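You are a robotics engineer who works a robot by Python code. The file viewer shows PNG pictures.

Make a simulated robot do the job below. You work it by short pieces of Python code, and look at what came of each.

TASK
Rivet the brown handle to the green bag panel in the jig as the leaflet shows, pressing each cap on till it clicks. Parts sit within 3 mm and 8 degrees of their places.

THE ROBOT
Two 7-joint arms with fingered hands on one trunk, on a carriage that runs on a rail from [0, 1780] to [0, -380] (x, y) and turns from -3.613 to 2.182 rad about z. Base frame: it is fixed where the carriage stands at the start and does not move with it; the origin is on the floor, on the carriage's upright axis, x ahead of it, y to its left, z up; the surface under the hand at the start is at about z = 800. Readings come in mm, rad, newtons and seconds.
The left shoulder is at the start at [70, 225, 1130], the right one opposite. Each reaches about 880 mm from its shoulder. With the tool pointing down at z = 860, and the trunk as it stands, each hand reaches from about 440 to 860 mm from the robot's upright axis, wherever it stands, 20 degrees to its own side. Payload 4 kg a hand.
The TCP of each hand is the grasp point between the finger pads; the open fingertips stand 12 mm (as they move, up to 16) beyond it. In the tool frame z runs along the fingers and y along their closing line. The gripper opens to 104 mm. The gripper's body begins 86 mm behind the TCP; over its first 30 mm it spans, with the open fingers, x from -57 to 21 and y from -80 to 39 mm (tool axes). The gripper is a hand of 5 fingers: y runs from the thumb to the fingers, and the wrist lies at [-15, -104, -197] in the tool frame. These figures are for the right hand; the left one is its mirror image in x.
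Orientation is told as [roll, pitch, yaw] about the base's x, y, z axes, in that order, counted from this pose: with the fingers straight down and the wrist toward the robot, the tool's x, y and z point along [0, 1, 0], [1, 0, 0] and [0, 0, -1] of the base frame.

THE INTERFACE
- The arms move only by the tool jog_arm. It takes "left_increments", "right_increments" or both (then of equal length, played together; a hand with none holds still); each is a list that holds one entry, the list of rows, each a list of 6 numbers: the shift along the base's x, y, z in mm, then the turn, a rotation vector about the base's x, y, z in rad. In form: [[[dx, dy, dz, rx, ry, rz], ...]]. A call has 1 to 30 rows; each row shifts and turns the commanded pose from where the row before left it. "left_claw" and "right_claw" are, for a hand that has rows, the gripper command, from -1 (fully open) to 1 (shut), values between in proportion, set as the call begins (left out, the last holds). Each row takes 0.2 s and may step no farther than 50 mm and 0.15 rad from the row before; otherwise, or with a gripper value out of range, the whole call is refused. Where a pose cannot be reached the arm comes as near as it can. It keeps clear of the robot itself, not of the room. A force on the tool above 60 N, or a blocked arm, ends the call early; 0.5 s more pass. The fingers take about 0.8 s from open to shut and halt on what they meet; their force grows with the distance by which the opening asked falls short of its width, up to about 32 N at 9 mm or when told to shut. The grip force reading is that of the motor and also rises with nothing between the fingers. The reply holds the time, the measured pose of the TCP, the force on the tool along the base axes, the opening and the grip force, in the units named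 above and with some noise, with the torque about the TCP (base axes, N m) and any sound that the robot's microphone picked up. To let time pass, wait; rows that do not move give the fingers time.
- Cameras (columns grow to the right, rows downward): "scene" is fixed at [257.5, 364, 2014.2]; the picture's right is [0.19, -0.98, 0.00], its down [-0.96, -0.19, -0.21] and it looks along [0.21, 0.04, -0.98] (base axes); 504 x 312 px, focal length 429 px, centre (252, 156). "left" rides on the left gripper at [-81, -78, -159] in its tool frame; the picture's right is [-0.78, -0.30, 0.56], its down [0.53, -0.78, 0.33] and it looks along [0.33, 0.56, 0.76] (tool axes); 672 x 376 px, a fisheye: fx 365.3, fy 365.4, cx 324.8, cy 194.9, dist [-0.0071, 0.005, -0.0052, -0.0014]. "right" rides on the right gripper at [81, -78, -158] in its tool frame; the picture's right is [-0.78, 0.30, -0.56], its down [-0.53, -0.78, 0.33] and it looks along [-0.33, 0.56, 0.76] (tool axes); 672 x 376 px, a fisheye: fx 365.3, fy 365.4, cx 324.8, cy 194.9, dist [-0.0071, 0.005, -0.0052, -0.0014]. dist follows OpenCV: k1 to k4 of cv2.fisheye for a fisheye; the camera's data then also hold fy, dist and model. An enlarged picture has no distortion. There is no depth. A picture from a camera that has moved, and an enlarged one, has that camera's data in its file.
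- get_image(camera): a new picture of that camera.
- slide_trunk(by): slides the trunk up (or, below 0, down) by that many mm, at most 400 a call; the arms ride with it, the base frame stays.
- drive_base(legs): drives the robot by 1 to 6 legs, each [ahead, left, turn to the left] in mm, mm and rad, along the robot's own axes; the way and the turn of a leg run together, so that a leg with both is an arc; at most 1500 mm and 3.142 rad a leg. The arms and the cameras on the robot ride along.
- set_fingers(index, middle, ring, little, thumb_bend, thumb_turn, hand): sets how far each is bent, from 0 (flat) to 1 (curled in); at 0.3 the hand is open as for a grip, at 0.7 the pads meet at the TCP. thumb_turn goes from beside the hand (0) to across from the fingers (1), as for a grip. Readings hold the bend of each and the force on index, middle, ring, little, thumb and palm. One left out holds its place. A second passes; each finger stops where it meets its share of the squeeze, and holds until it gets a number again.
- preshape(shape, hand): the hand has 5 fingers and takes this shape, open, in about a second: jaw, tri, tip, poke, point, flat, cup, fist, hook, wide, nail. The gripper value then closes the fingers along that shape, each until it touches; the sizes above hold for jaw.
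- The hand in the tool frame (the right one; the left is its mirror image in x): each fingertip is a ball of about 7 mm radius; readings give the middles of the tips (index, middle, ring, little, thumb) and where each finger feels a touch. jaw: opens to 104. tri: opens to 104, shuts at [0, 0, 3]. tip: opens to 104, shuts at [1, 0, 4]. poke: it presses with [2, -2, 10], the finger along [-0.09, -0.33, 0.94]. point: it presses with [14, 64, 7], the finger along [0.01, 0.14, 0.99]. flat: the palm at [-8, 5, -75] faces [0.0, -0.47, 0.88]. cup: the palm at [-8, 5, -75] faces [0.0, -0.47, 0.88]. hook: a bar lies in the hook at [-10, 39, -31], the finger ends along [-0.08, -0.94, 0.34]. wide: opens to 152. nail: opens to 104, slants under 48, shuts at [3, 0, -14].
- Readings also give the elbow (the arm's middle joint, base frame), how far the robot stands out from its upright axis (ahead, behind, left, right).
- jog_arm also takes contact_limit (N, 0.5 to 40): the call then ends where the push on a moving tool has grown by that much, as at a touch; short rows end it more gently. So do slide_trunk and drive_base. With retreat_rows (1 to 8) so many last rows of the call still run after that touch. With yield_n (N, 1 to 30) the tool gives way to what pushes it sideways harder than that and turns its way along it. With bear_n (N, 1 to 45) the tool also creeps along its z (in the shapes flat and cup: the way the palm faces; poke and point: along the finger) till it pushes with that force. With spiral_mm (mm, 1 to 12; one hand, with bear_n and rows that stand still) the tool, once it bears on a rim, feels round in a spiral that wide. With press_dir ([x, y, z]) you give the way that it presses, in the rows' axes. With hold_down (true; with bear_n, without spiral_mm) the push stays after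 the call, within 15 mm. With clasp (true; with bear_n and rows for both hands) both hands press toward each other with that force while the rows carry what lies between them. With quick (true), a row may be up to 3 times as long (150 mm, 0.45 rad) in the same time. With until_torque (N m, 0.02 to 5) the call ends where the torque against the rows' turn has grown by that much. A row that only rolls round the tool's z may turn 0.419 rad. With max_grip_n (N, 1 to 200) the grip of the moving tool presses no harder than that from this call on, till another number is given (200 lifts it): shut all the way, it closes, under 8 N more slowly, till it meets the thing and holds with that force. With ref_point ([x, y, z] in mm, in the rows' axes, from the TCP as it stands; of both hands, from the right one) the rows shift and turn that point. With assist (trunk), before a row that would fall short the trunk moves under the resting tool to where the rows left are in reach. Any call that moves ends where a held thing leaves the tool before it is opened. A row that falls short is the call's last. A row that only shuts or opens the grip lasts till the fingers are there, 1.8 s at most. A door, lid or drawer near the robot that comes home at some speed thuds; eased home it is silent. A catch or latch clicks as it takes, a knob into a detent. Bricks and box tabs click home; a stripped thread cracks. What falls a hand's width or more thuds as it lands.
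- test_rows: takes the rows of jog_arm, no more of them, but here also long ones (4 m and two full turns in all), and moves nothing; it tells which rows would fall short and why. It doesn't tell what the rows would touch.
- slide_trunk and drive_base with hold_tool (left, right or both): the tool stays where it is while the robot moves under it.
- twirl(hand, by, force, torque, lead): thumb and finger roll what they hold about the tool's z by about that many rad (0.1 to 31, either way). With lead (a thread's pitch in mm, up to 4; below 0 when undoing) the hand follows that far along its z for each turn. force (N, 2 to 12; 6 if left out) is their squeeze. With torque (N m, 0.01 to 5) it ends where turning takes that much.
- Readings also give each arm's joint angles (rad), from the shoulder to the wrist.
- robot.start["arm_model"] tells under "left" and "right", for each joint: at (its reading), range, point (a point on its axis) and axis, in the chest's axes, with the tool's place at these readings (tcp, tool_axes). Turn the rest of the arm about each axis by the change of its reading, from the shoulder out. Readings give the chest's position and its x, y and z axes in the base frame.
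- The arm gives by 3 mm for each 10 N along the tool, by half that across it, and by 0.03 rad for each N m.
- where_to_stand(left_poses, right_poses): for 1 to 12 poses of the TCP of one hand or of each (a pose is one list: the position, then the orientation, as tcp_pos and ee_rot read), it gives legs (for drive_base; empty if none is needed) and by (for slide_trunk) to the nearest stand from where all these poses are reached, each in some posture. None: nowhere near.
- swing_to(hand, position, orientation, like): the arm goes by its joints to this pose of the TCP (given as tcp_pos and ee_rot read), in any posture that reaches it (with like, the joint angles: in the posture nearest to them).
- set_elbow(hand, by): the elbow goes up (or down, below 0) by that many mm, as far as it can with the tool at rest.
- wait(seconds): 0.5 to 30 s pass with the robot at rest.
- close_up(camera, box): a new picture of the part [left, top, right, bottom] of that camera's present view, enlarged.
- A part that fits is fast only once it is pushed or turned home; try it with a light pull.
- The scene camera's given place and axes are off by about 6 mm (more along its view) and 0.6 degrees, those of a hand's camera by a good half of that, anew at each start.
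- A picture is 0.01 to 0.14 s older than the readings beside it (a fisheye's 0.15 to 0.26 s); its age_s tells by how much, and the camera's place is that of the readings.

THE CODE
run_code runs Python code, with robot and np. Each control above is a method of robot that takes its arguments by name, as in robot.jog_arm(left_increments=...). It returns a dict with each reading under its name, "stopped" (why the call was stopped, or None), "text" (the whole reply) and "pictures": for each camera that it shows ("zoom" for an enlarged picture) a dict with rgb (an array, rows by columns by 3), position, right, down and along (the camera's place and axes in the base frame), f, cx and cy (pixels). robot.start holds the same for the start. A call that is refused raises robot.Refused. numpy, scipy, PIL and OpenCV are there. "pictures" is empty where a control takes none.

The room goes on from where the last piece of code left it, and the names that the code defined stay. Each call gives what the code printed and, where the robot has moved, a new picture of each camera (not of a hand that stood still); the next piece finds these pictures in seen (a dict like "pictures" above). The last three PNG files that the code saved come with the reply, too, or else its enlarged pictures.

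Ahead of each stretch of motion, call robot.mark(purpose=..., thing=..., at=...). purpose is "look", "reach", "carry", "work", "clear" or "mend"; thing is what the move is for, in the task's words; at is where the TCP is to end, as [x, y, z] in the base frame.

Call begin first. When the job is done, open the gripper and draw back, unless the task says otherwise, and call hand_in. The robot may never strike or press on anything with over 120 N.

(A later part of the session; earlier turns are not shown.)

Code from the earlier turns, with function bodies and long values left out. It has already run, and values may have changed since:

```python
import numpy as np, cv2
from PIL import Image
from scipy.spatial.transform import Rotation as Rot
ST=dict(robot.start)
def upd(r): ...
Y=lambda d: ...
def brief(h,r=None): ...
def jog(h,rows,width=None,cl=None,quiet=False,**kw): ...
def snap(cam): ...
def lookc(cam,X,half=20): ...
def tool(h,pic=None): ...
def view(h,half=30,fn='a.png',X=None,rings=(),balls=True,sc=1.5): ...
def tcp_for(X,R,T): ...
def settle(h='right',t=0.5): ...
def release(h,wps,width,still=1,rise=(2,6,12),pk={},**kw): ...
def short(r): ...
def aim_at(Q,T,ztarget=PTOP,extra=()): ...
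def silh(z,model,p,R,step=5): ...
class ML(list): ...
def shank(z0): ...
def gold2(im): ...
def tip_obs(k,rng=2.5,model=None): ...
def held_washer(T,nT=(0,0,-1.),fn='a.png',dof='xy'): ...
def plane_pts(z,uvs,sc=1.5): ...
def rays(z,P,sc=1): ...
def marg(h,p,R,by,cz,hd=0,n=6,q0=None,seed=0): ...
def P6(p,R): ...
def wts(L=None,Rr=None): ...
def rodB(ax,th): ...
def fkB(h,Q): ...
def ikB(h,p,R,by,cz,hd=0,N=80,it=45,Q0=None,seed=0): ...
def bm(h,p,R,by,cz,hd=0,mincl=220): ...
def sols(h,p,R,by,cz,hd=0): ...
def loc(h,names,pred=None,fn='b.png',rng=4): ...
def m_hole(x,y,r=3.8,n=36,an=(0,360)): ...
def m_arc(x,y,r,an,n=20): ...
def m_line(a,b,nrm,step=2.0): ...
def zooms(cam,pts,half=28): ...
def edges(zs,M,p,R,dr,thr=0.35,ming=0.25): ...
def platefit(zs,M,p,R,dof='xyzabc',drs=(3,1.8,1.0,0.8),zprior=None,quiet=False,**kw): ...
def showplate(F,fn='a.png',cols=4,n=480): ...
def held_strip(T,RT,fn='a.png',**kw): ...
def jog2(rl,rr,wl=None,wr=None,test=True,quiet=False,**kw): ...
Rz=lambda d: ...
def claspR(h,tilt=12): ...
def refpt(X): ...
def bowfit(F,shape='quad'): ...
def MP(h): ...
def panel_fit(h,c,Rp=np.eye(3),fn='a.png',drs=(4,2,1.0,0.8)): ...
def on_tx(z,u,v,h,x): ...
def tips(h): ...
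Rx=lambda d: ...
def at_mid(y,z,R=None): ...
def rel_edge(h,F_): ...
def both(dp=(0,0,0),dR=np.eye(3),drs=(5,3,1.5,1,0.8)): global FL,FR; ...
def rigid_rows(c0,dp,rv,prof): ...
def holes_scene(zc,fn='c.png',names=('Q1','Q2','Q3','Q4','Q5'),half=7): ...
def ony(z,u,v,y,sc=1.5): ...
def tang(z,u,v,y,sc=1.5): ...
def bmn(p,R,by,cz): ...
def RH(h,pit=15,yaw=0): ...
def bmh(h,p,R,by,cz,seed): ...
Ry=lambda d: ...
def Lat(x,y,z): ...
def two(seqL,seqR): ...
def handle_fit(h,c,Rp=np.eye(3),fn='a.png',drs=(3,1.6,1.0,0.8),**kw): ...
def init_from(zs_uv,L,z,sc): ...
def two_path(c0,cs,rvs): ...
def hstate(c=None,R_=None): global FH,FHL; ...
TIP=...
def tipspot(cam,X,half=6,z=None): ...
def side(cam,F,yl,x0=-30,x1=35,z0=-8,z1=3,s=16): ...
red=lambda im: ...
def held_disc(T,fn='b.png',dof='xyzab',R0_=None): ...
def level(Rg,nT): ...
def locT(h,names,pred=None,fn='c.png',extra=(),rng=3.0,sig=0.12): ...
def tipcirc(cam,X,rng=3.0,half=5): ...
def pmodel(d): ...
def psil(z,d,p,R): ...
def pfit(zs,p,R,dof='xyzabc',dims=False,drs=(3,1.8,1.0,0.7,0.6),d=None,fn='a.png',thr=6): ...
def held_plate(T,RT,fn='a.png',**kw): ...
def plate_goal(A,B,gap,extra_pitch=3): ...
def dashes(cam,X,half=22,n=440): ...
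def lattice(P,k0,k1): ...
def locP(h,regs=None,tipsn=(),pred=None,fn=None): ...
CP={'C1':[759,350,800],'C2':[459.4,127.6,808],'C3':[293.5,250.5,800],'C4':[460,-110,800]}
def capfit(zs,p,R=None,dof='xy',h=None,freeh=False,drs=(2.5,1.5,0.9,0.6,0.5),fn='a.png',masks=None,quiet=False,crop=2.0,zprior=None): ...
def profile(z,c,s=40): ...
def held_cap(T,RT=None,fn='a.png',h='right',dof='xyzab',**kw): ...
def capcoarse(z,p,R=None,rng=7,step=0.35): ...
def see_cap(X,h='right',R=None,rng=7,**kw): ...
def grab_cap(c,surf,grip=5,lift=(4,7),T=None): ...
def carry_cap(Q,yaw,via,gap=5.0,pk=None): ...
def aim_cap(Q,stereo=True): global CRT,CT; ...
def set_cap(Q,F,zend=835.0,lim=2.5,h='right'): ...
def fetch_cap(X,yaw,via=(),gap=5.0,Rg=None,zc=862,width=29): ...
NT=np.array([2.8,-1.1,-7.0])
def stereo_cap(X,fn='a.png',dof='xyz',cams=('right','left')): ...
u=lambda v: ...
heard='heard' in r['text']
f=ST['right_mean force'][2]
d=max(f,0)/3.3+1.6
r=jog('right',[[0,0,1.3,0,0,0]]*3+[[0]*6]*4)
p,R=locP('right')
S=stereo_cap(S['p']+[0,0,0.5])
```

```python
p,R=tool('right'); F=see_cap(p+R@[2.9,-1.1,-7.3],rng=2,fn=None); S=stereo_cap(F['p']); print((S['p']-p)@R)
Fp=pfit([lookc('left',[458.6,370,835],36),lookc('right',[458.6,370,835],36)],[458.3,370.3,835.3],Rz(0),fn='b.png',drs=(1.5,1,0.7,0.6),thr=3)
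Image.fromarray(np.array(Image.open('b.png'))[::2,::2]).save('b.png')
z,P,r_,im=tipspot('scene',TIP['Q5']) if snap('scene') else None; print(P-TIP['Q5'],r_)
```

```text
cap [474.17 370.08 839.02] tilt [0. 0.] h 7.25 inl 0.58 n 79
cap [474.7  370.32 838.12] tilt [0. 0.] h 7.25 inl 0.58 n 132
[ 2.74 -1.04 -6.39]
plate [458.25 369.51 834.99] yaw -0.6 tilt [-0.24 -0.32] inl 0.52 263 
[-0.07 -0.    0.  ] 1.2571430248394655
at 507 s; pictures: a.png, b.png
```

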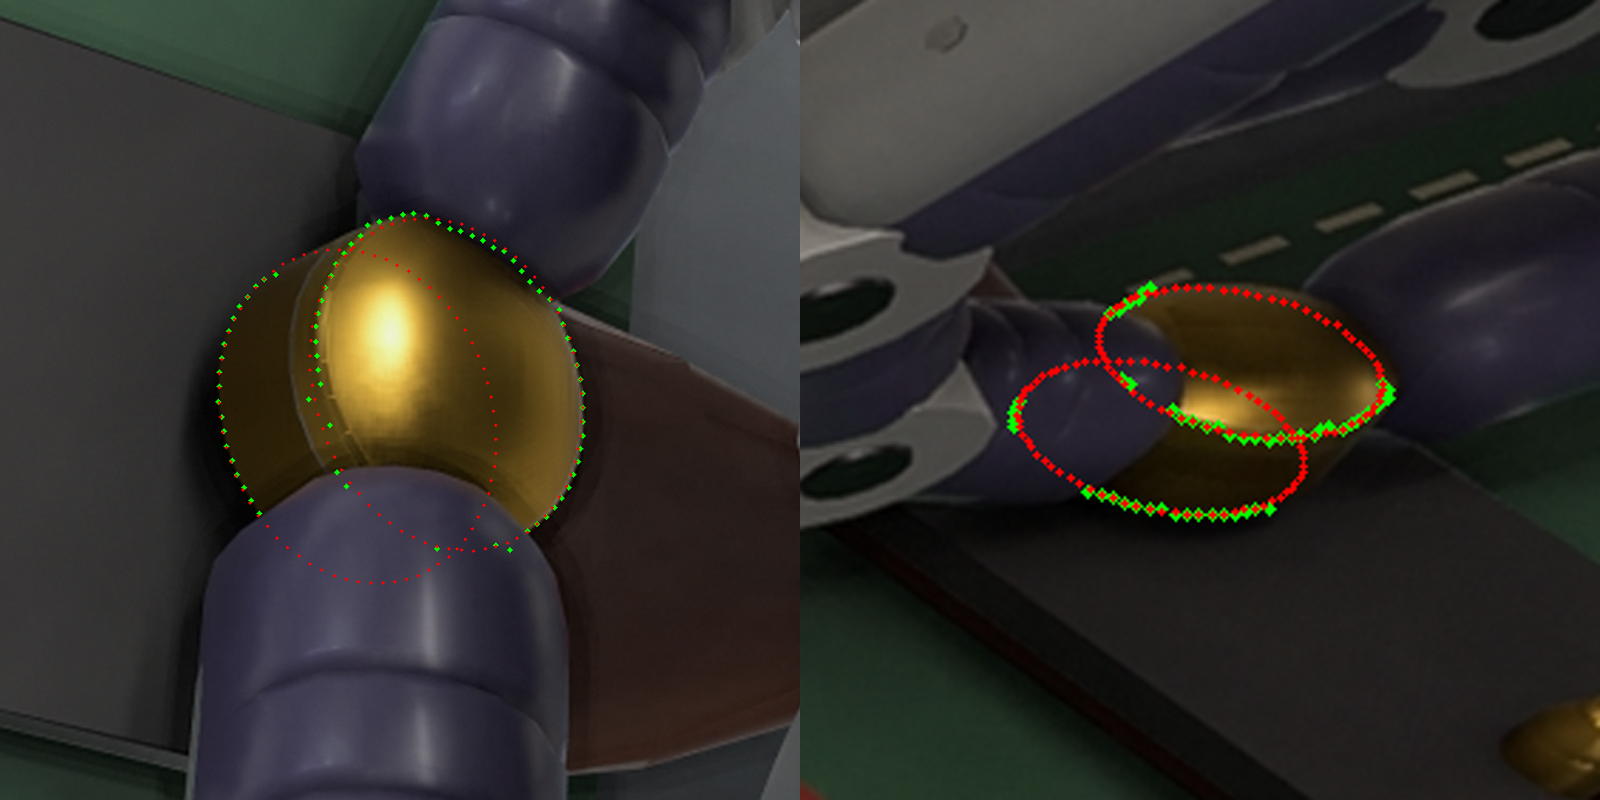

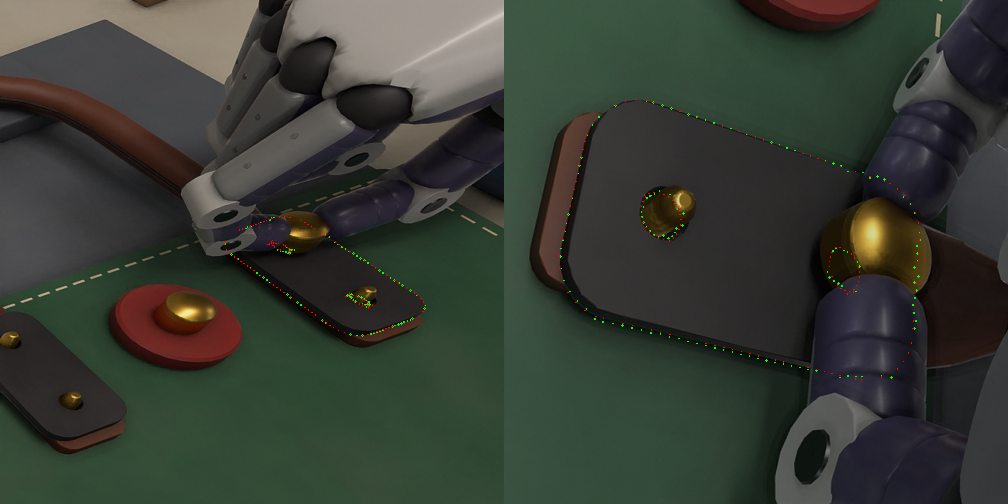

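```python
p,R=tool('right'); robot.mark(purpose='mend',thing='cap',at=[float(x) for x in p+[0,-0.4,-1.3]])
r=jog('right',[[0,0,2.2,0,0,0],[0,-0.4,2.0,0,0,0],[0,0,-1.4,0,0,0],[0,0,-1.6,0,0,0],[0,0,-1.4,0,0,0],[0,0,-1.1,0,0,0]]); snap('right'); snap('left')
p,R=locP('right'); locP('left'); S=stereo_cap(S['p']-[0,0.3,1.1],fn='b.png'); print((S['p']-p)@R)
def dome_press(h='right',f=8,n=7,up_=12.5,dxy=(0,0)):
    p,R=tool(h)
    jog(h,[[0]*6]*2+[[0,0,up_*0.3,0,0,0],[dxy[0]/2,dxy[1]/2,up_*0.45,0,0,0],[dxy[0]/2,dxy[1]/2,up_*0.25,0,0,0]],width=21,quiet=True)
    robot.mark(purpose='work',thing='cap',at=[float(x) for x in p+[0,0,8]])
    return jog(h,[[0]*6]*n,cl=1,max_grip_n=6,bear_n=f)
if 'heard' not in r['text']:
    r=dome_press(); snap('right'); snap('left'); locP('left')
    view('left',half=25,fn='c.png',X=TIP['Q4']+[0,0,3],balls=False,rings=[(np.r_[S['p'][:2],835.7],8)]); view('right',half=22,fn='a.png',X=TIP['Q4']+[0,0,3])
```

```text
right t 508.2 p [478.0, 369.7, 831.5] rpy [-0.002, 0.003, 1.306] F [0.3, -0.4, -0.3] w 10.0 g 6.2 ff [6.8, 0.0, 0.0, 0.0, 8.0, 0.0] idx [  2.9  10.5 -13.6] th [  1.7 -13.8 -15.3] stop None
   > right_touch: [[4.0, 6.1, -11.1], -, -, -, [3.1, -8.7, -12.2]]
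   > right joints allow a turn about the tool's z of: [0.0, -2.967]
[470, 564] 5 [-0.93 -2.65] | [496, 530] 5 [-0.64 -2.51] | [494, 430] 4 [-0.48 -1.53] | [492, 330] 1 [-0.45 -0.36] | [365, 298] 5 [ 0.12 -0.35] | [336, 430] 5 [ 0.25 -1.34] | [335, 360] 5 [ 0.3  -0.81] | 
loc right [476.64 370.46 831.56] [-0.14  0.16 74.99] res max 0.27 med 0.18 n 30
[470, 564] 5 [ 1.25 -0.25] | [420, 565] 5 [ 1.19 -0.32] | [365, 566] 5 [ 1.14 -0.42] | [496, 530] 5 [ 1.68 -0.29] | [494, 430] 5 [1.44 0.06] | [492, 330] 5 [1.12 0.54] | [470, 296] 2 [0.65 0.64] | [337, 500] 5 [ 1.01 -0.41] | 
loc left [438.26 707.28 902.11] [-25.     0.01   0.17] res max 0.53 med 0.10 n 37
cap [474.05 369.9  837.91] tilt [0. 0.] h 7.25 inl 0.58 n 138
[ 2.35 -1.23 -6.36]
right t 512.9 p [478.5, 370.1, 837.4] rpy [-0.006, 0.0, 1.31] F [0.2, 0.0, 5.8] w 0.0 g 6.3 ff [0.0, 0.0, 0.0, 0.1, 0.1, 0.0] idx [  5.    3.5 -15.9] th [  3.1  -6.5 -15.8] stop None
   > left_mean force: [0.2, -0.1, -0.01]
   > right_mean force: [-0.04, 0.21, 4.62]
   > right joints allow a turn about the tool's z of: [0.0, -2.967]
   > heard: snap
[470, 564] 4 [ 0.12 -0.53] | [420, 565] 5 [ 0.01 -0.7 ] | [365, 566] 5 [-0.23 -0.86] | [496, 530] 5 [ 0.57 -0.61] | [494, 430] 5 [ 0.25 -0.48] | [470, 296] 2 [-0.53 -0.53] | [337, 500] 5 [-0.41 -1.22] | 
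loc left [437.64 707.37 902.33] [-25.02  -0.19   0.15] res max 0.49 med 0.15 n 31
at 513 s; pictures: scene, right, b.png, c.png, a.png
```

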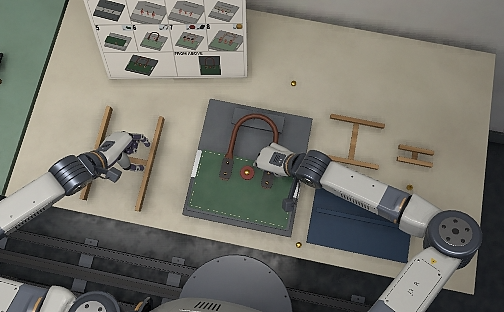

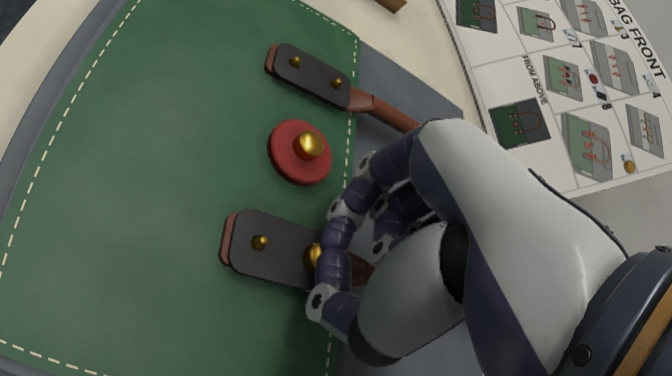

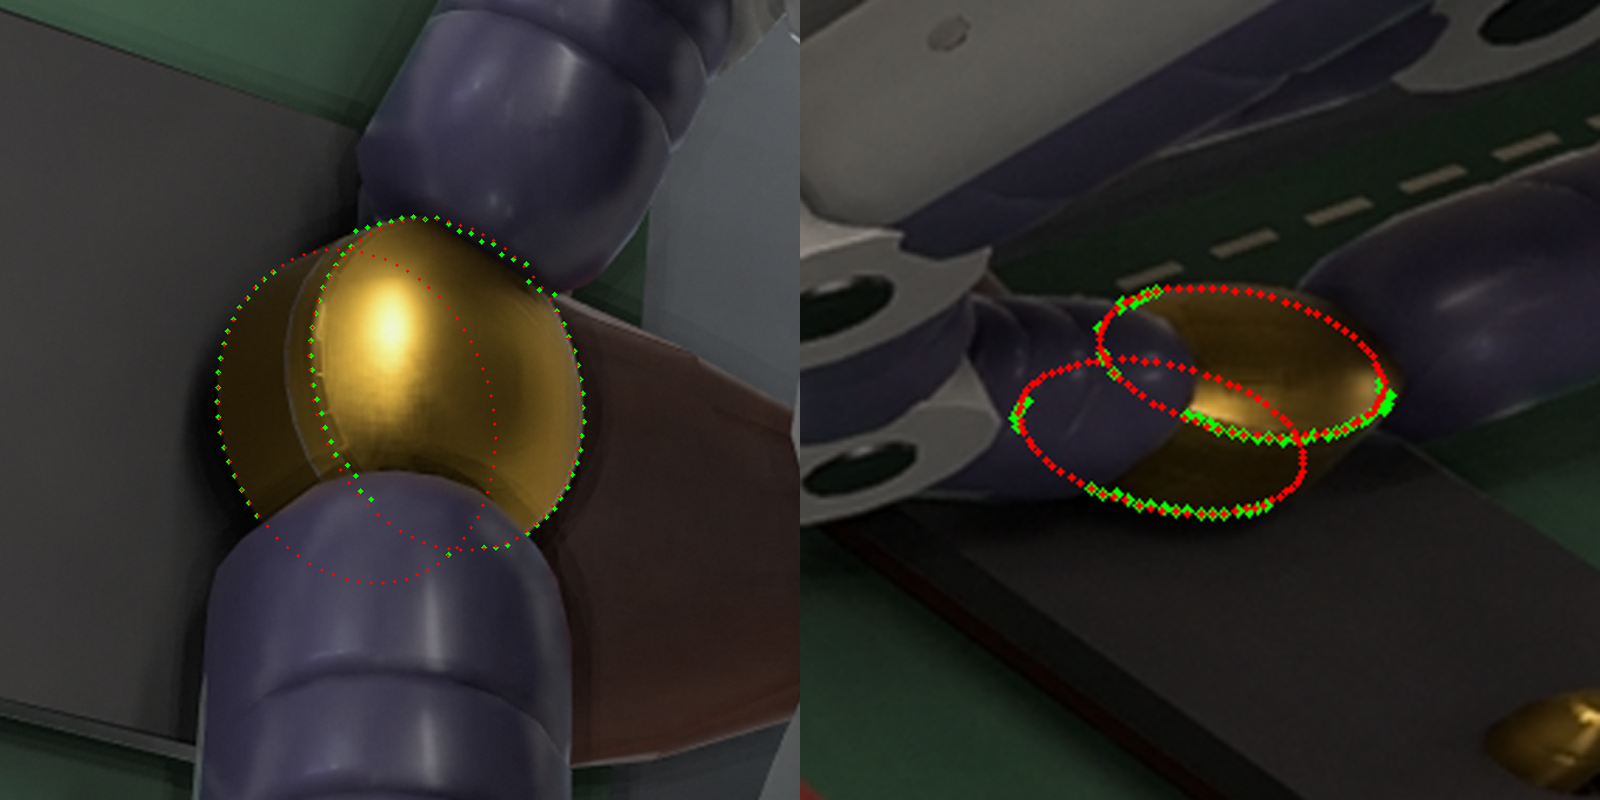

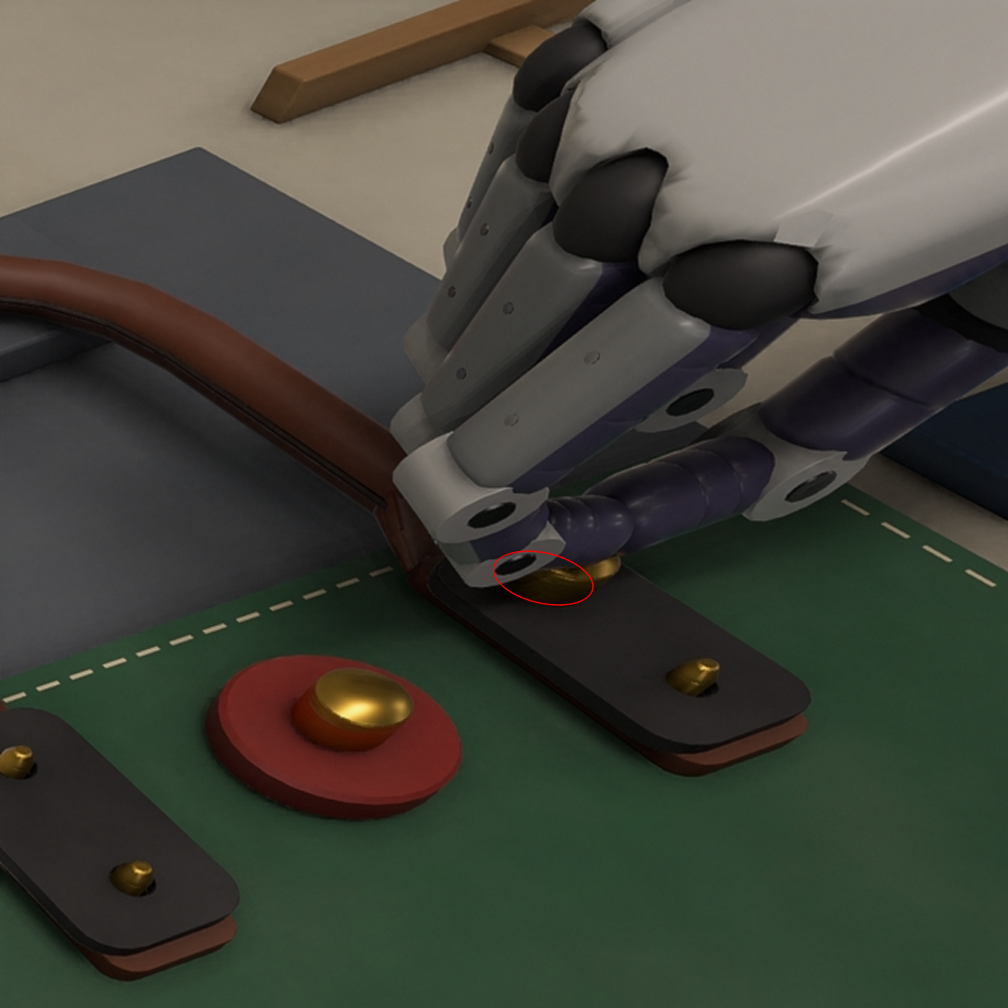

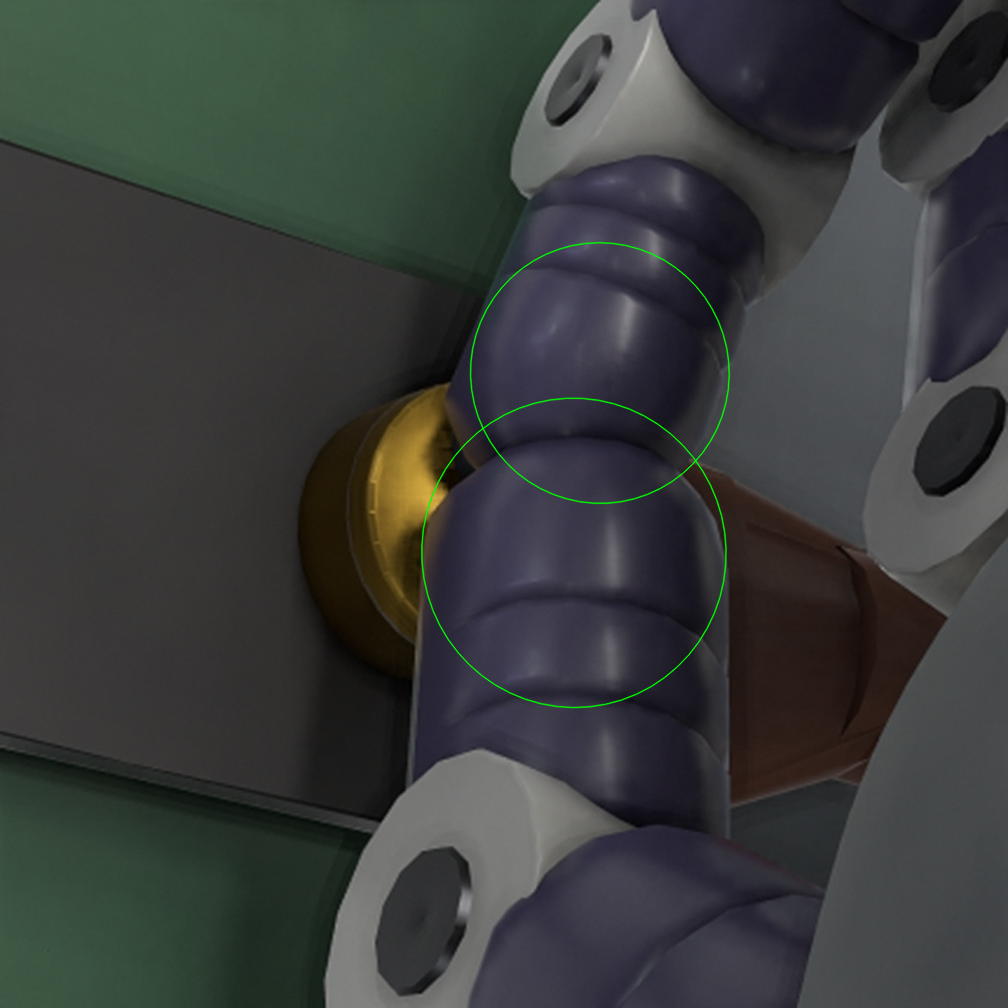

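```python
def fetch_cap(X,yaw,via=(),gap=5.0,Rg=None,zc=862,width=29,still=2,rise=(3,8,12),fn='a.png',**kw):
    Rg=Y(yaw) if Rg is None else Rg; g=tcp_for(np.array(X)+[0,0,gap],Rg,NT); p,R=tool('right')
    robot.mark(purpose='reach',thing='cap',at=[float(x) for x in g-[0,0,gap]])
    W=[(np.r_[p[:2],zc],None)]+list(via)+[(np.r_[g[:2],g[2]+30],Rg),(g,Rg)]
    r=release('right',W,width,still=still,rise=rise,pk=dict(v=48,acc=12,blend=22)); snap('left')
    F=see_cap(X,fn=fn,**kw); p,R=tool('right'); F_=capfit([F['z']],F['p'],kw.get('R'),dof='xyz',drs=(0.6,0.5),fn=None); print('in tool',(F['p']-p)@R); return F,F_
F,F_=fetch_cap(CP['C1'],25,via=[([715,352,858],Y(28))],still=0,rise=(5,9))
view('left',half=35,fn='c.png',X=[465,400,840],balls=False)
```

```text
right t 516.6 p [761.7, 346.6, 793.2] rpy [0.004, -0.003, 0.443] F [0.4, -0.5, 1.2] w 29.5 g 0.1 ff [1.5, 0.0, 0.1, 0.0, 0.0, 0.0] idx [  2.   21.8 -14.3] th [  1.5 -23.2 -15.1] stop None
   > right_touch: [[5.9, 17.8, -6.6], -, -, -, -]
   > right joints allow a turn about the tool's z of: [0.0, 0.0]
  cam-tool [761.27 348.89 793.44] [  3.95  -2.02 442.87]
cap [760.19 350.33 800.  ] tilt [0. 0.] h 7.25 inl 0.75 n 102
cap [759.94 350.42 800.36] tilt [0. 0.] h 7.25 inl 0.74 n 102
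in tool [ 1.79 -0.34 -6.55]
at 517 s; pictures: scene, right, a.png, c.png
```

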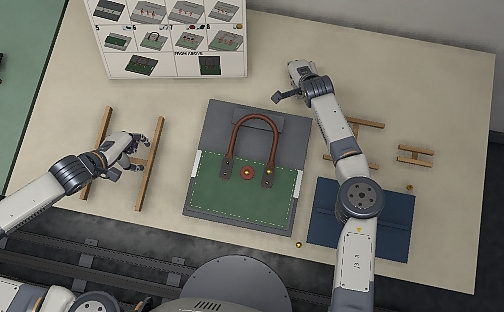

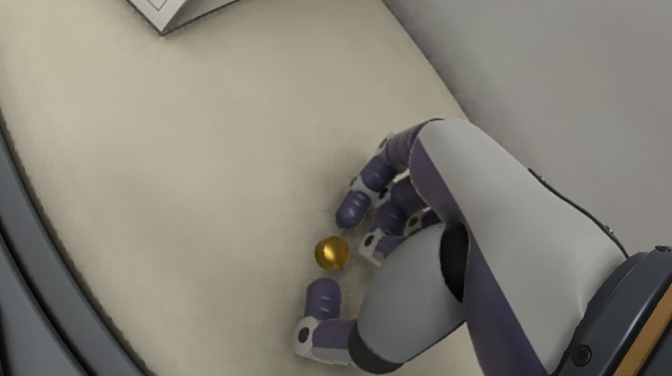

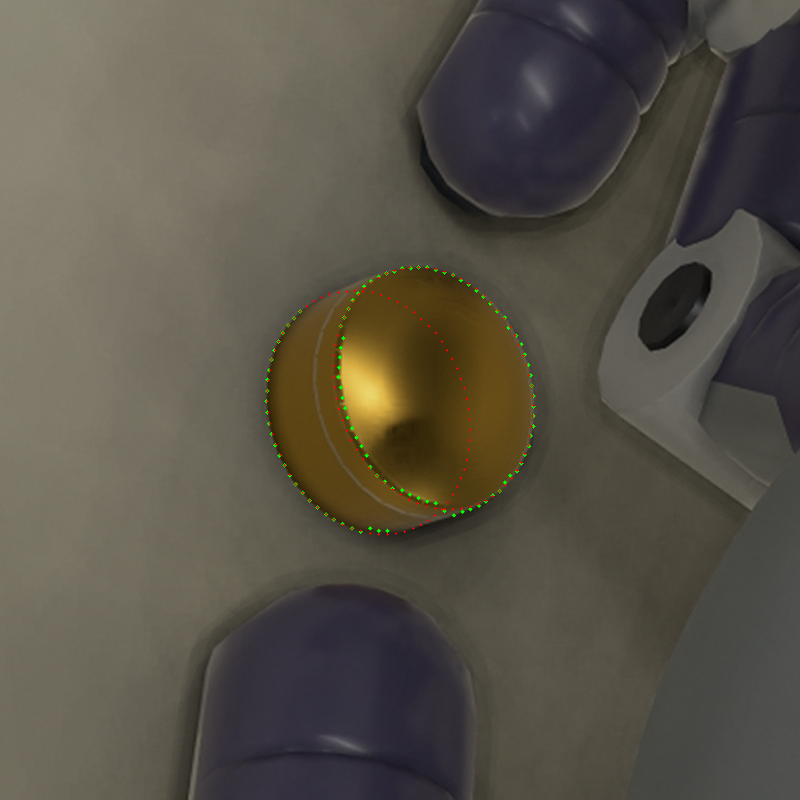

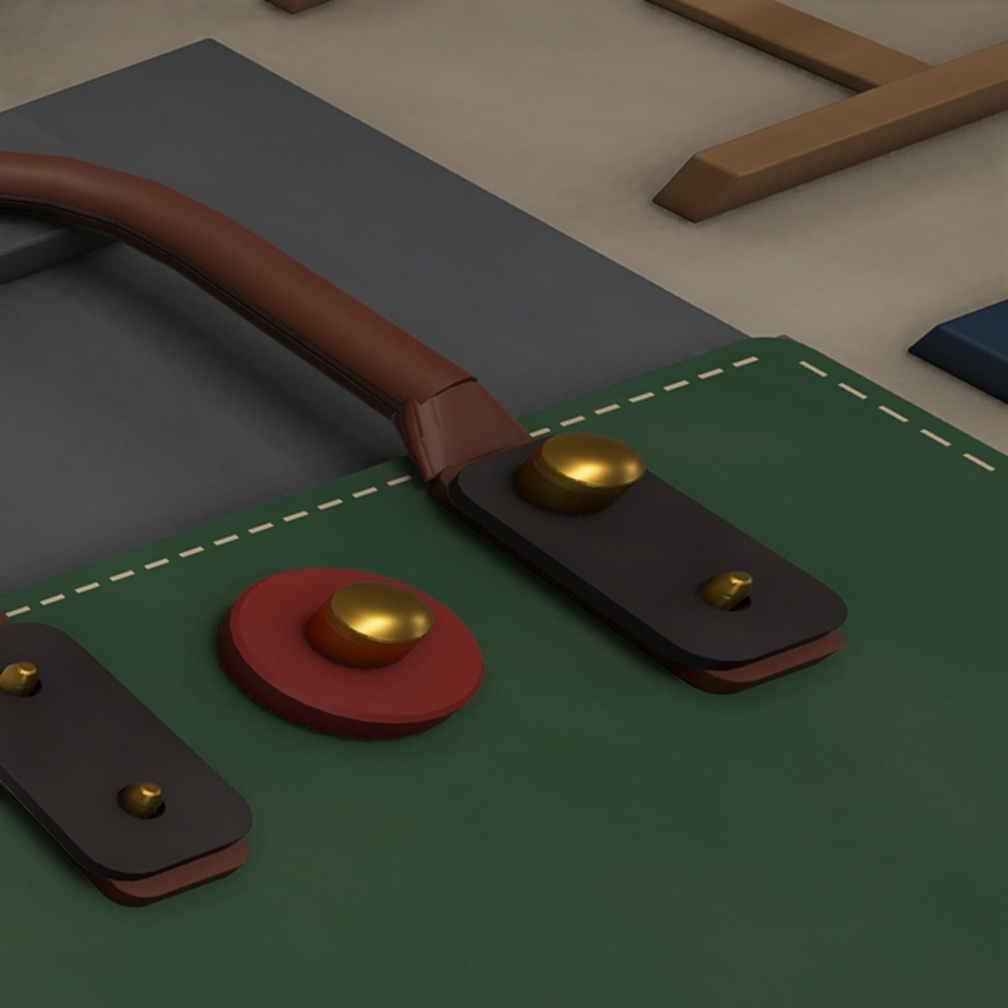

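```python
p,R=tool('right'); d=tcp_for(F['p'],R,NT)-p; print(d); NEXT=TIP['Q1']+[0,0,-11]
jog('right',[[d[0],d[1],0,0,0,0],[0]*6],bear_n=3)
jog('right',[[0]*6]*4,cl=1,max_grip_n=5,bear_n=3)
ff=ST['right_finger forces']; assert ff[0]>1.5 and ff[4]>1.5 and ST['right_width']>8
robot.mark(purpose='carry',thing='cap',at=[float(x) for x in NEXT])
jog('right',[[0,0,4,0,0,0],[0,0,7,0,0,0]],quiet=True); settle(); brief('right')
p,R=tool('right'); F=see_cap(p+R@NT,rng=4,dof='xyzab',fn='b.png'); CT=(F['p']-p)@R; CRT=R.T@F['R']; print(CT)
```

```text
[ 1.12 -0.59 -0.45]
right t 517.7 p [762.1, 347.9, 793.0] rpy [0.004, -0.003, 0.443] F [-0.3, 0.7, 3.4] w 28.5 g 0.0 ff [2.7, 0.0, 0.0, 0.0, 0.1, 0.0] idx [  1.8  21.1 -14.1] th [  1.5 -23.2 -15.1] stop None
   > right_touch: [[6.3, 17.2, -6.5], -, -, -, -]
   > right joints allow a turn about the tool's z of: [0.0, 0.0]
right t 519.3 p [763.0, 347.7, 793.5] rpy [0.004, -0.004, 0.441] F [0.4, 0.5, 3.0] w 11.7 g 5.0 ff [6.6, 0.0, 0.0, 0.0, 4.5, 0.0] idx [  2.5  12.3 -14. ] th [  3.2 -15.2 -15.5] stop None
   > left_mean force: [0.03, 0.18, 0.14]
   > right_mean force: [0.55, 0.18, 3.07]
   > right_touch: [[5.4, 9.9, -11.1], -, -, -, [3.3, -9.0, -15.2]]
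   > right joints allow a turn about the tool's z of: [0.0, 0.0]
right t 521.4 p [762.7, 346.0, 802.6] rpy [0.004, -0.003, 0.443] F [0.4, -0.5, -0.8] w 10.5 g 3.3 ff [3.6, 0.1, 0.0, 0.0, 3.7, 0.1] idx [  2.7  11.1 -12.4] th [  3.3 -14.1 -14.4] stop None
cap [759.75 349.18 810.35] tilt [5.5 2.6] h 7.25 inl 0.71 n 79
[ 3.69 -1.91 -6.39]
at 521 s; pictures: scene, right, b.png
```

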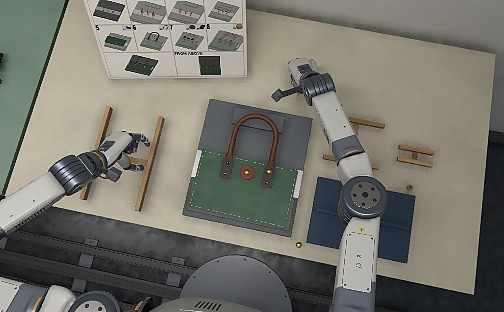

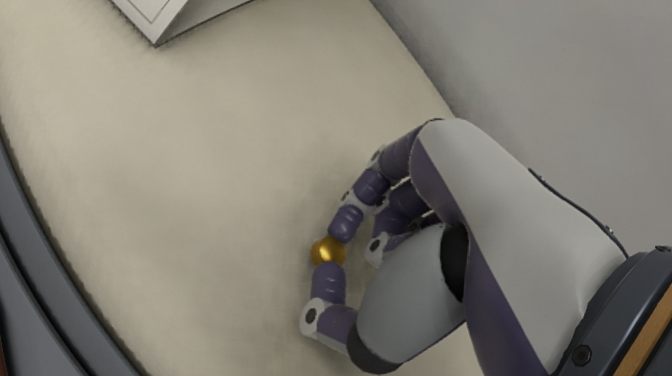

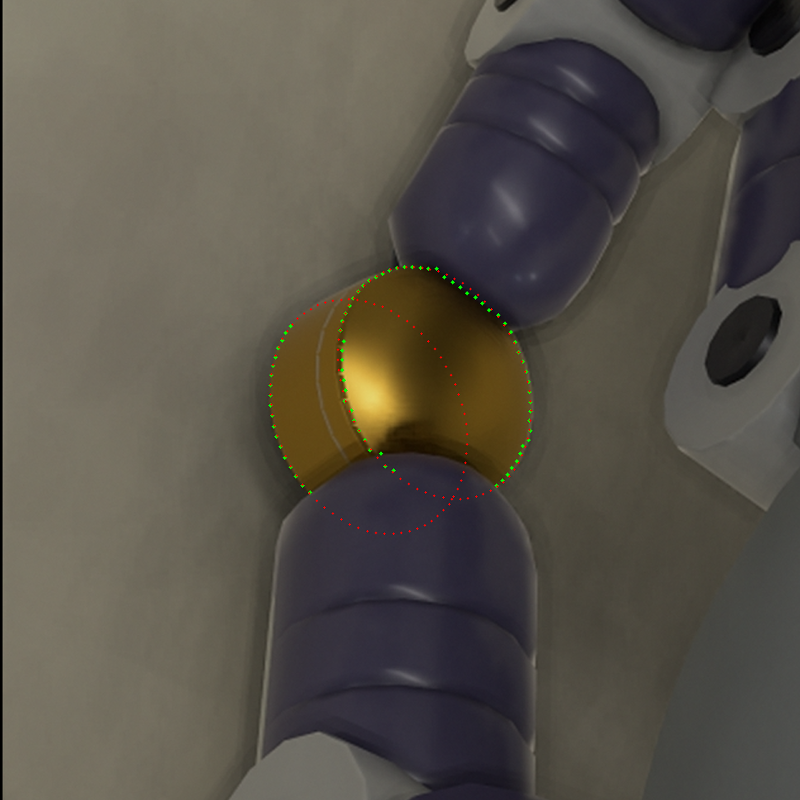

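```python
n=CRT[:,2]; CRT=Rot.from_rotvec(np.cross(n,[0,0,-1.])*0.4).as_matrix()@CRT
r=carry_cap('Q1',75,[([752,350,835],0),([690,378,850],0.25),([500,480,849],1)],pk=dict(v=36,acc=6,blend=20))
F=aim_cap('Q1'); S=stereo_cap(F['p'],fn='b.png'); print(TIP['Q1']-S['p'])
```

```text
right t 524.9 p [479.3, 490.6, 837.9] rpy [0.003, -0.068, 1.306] F [-0.4, 0.0, -0.3] w 11.0 g 3.0 ff [3.6, 0.1, 0.0, 0.0, 3.6, 0.1] idx [  4.1  12.3 -13.9] th [  3.3 -14.1 -14.4] stop None
   > right_touch: [[4.3, 6.9, -12.7], -, -, -, [4.5, -8.9, -14.2]]
   > right joints allow a turn about the tool's z of: [2.967, 0.0]
  cam-tool [480.53 490.88 839.69] [   3.87  -68.24 1306.4 ]
[470, 564] 5 [2.18 0.06] | [420, 565] 5 [1.73 0.34] | [365, 566] 5 [1.01 0.63] | [496, 530] 1 [ 2.74 -0.45] | [337, 500] 5 [ 0.66 -0.28] | 
loc right [479.33 492.27 838.07] [ 0.09 -3.91 74.95] res max 0.35 med 0.05 n 21
cap [474.46 490.78 845.23] tilt [0.19 2.44] h 7.25 inl 0.64 n 84
in tool [ 4.33 -2.21 -7.32] to go [ 1.25 -1.19 -4.83]
[470, 564] 4 [-0.14 -0.87] | [420, 565] 5 [-0.19 -1.07] | [365, 566] 4 [-0.39 -1.27] | [496, 530] 3 [ 0.34 -0.86] | [492, 330] 3 [-0.21 -0.59] | [470, 296] 7 [-0.52 -0.77] | [337, 500] 5 [-0.6  -1.66] | 
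loc left [438.02 707.44 902.25] [-25.03  -0.16   0.19] res max 0.39 med 0.15 n 31
cap [475.32 491.58 844.  ] tilt [0. 0.] h 7.25 inl 0.52 n 163
[ 0.39 -1.99 -3.6 ]
at 525 s; pictures: scene, right, a.png, c.png, b.png
```

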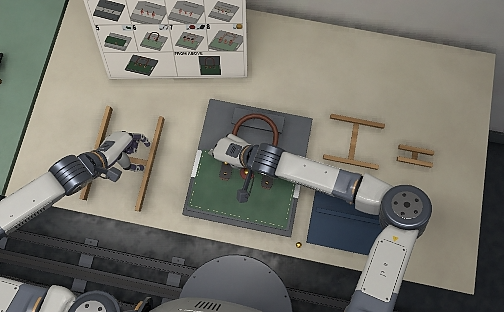

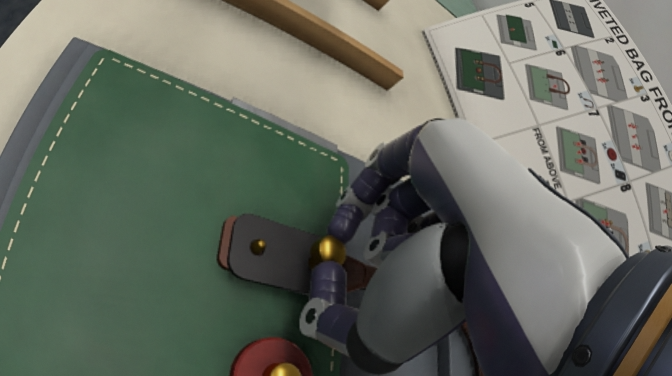

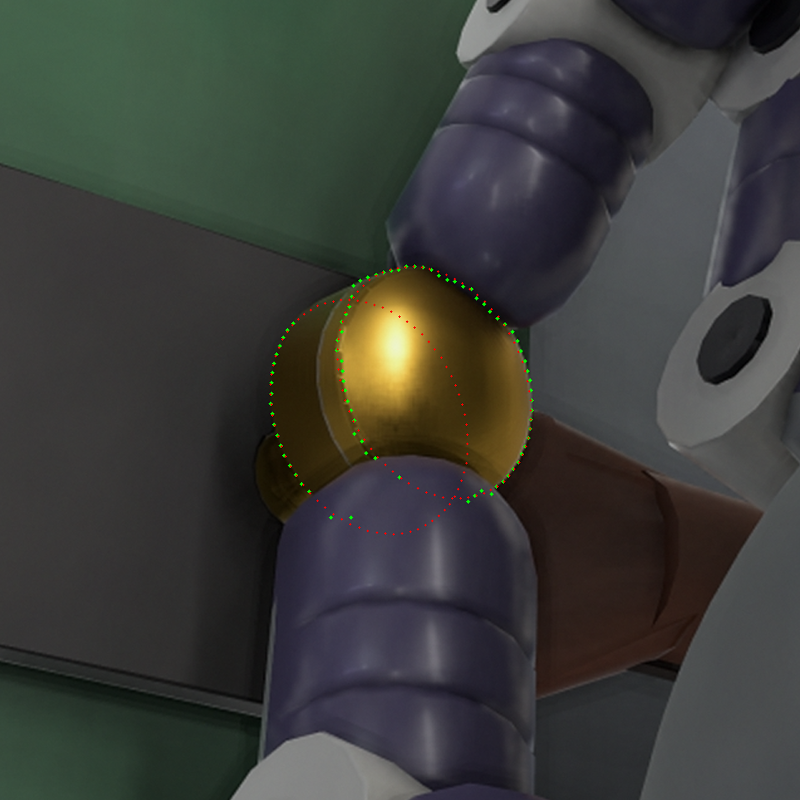

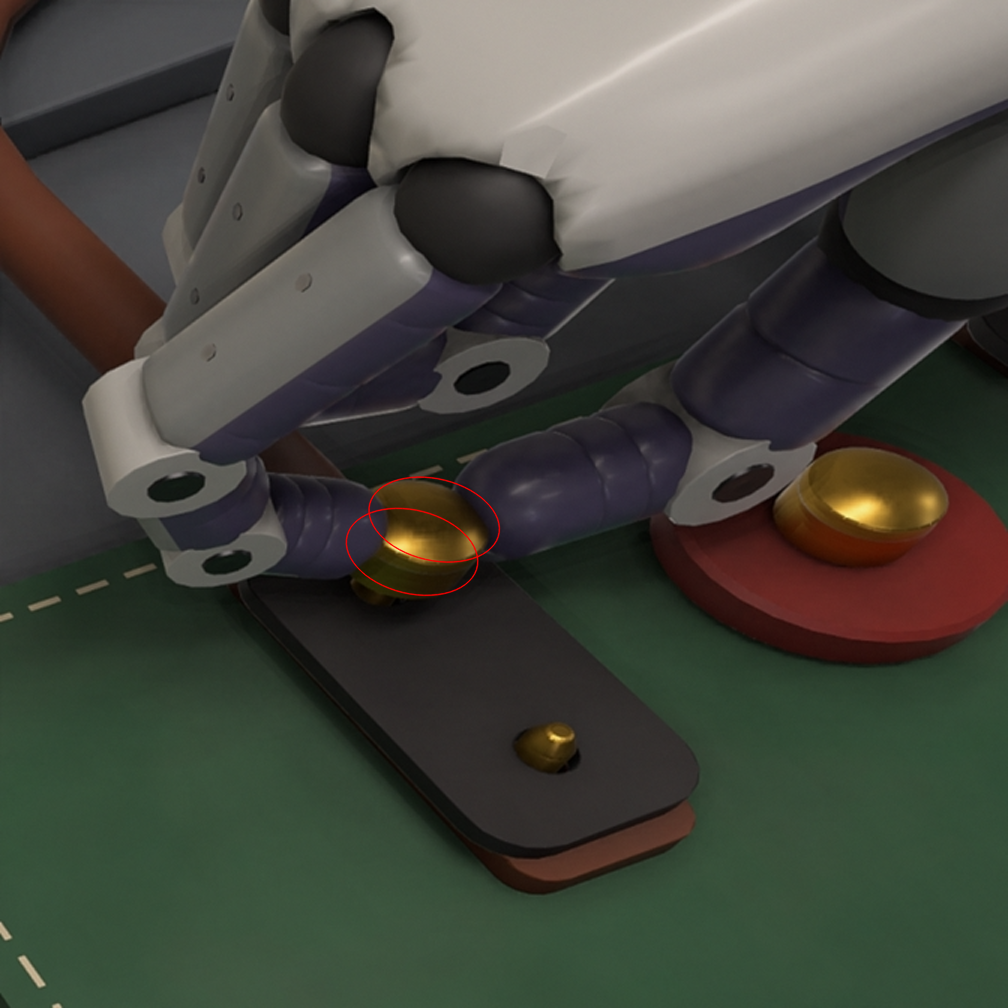

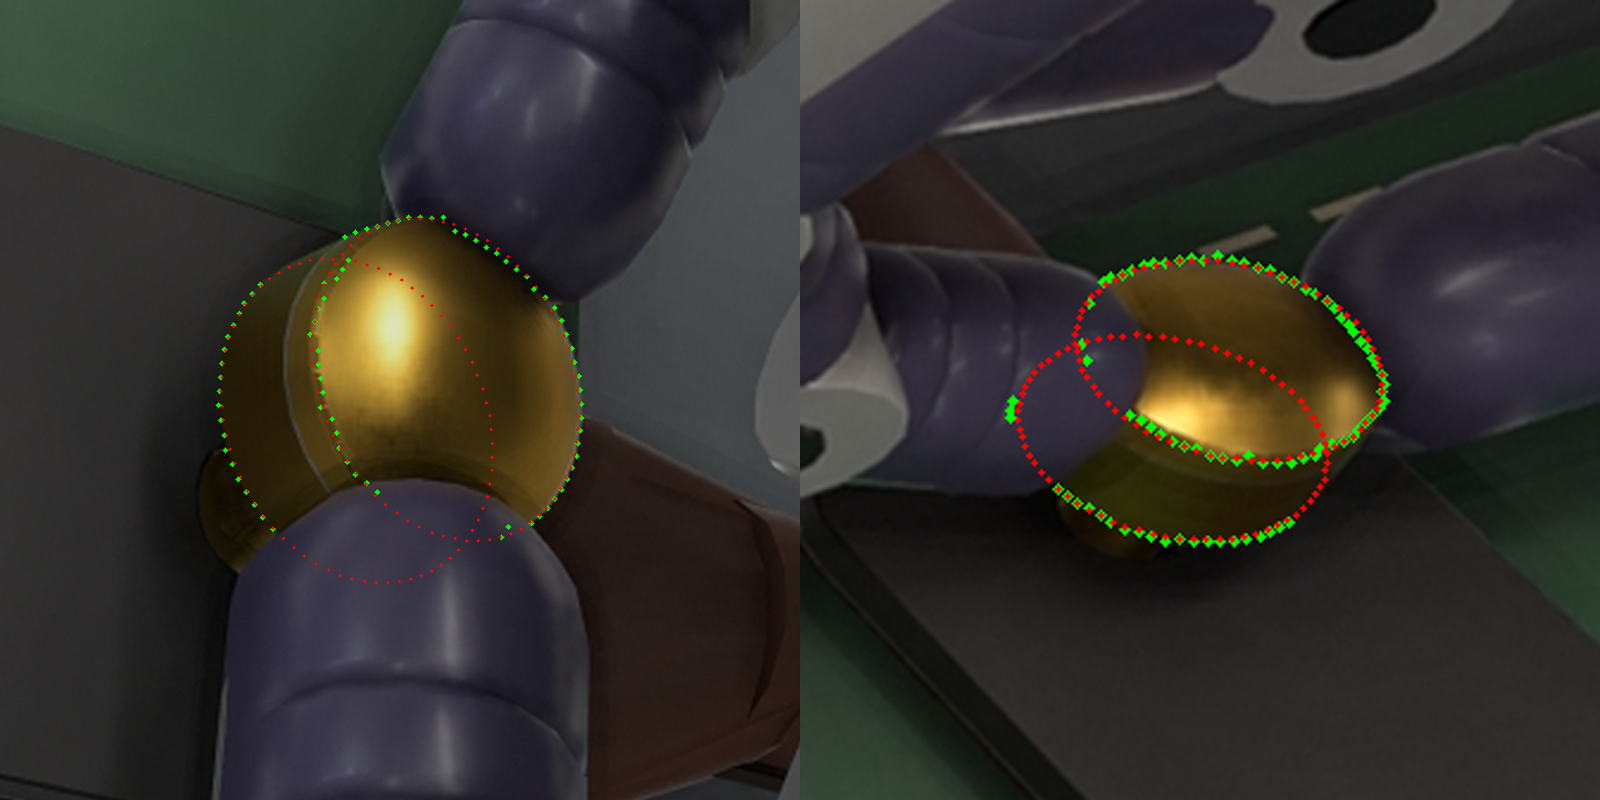

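```python
r=set_cap('Q1',S,zend=834.6); print(ST['right_mean force']); heard='heard' in r['text'] or 'heard' in ST['text']
p,R=locP('right'); locP('left'); F=see_cap(p+R@CT,rng=2.5,fn=None); S=stereo_cap(F['p'],fn='b.png'); print((S['p']-p)@R,TIP['Q1']-S['p'],heard)
```

```text
right t 527.5 p [479.8, 490.0, 830.2] rpy [0.003, -0.068, 1.306] F [1.2, 0.8, 1.4] w 11.6 g 3.3 ff [4.4, 0.0, 0.0, 0.0, 3.7, 0.0] idx [  4.1  12.3 -13.9] th [  1.5 -14.6 -15.2] stop None
   > right_touch: [[4.4, 6.8, -13.2], -, -, -, [4.0, -7.5, -15.2]]
   > right joints allow a turn about the tool's z of: [2.967, 0.0]
[0.68, 0.65, 2.4]
[470, 564] 4 [0.35 0.12] | [420, 565] 5 [0.3  0.12] | [365, 566] 5 [0.18 0.1 ] | [496, 530] 1 [0.84 0.04] | [337, 500] 5 [0.28 0.03] | 
loc right [479.18 490.29 829.64] [ 0.22 -3.79 74.74] res max 0.37 med 0.05 n 20
[470, 564] 5 [-0.77 -1.03] | [420, 565] 5 [-1.   -1.23] | [365, 566] 4 [-1.2 -1.4] | [496, 530] 3 [-0.13 -1.1 ] | [494, 430] 3 [-0.16 -1.19] | [492, 330] 2 [-0.17 -1.16] | [470, 296] 7 [-0.5  -1.24] | [337, 500] 5 [-1.2  -1.68] | 
loc left [439.07 707.4  902.09] [-25.01  -0.03   0.06] res max 0.37 med 0.17 n 34
cap [475.18 489.51 836.81] tilt [0. 0.] h 7.25 inl 0.55 n 82
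cap [475.43 489.69 836.42] tilt [0. 0.] h 7.25 inl 0.43 n 165
[ 3.49 -1.12 -6.85] [ 0.29 -0.09  3.98] False
at 528 s; pictures: scene, right, b.png
```

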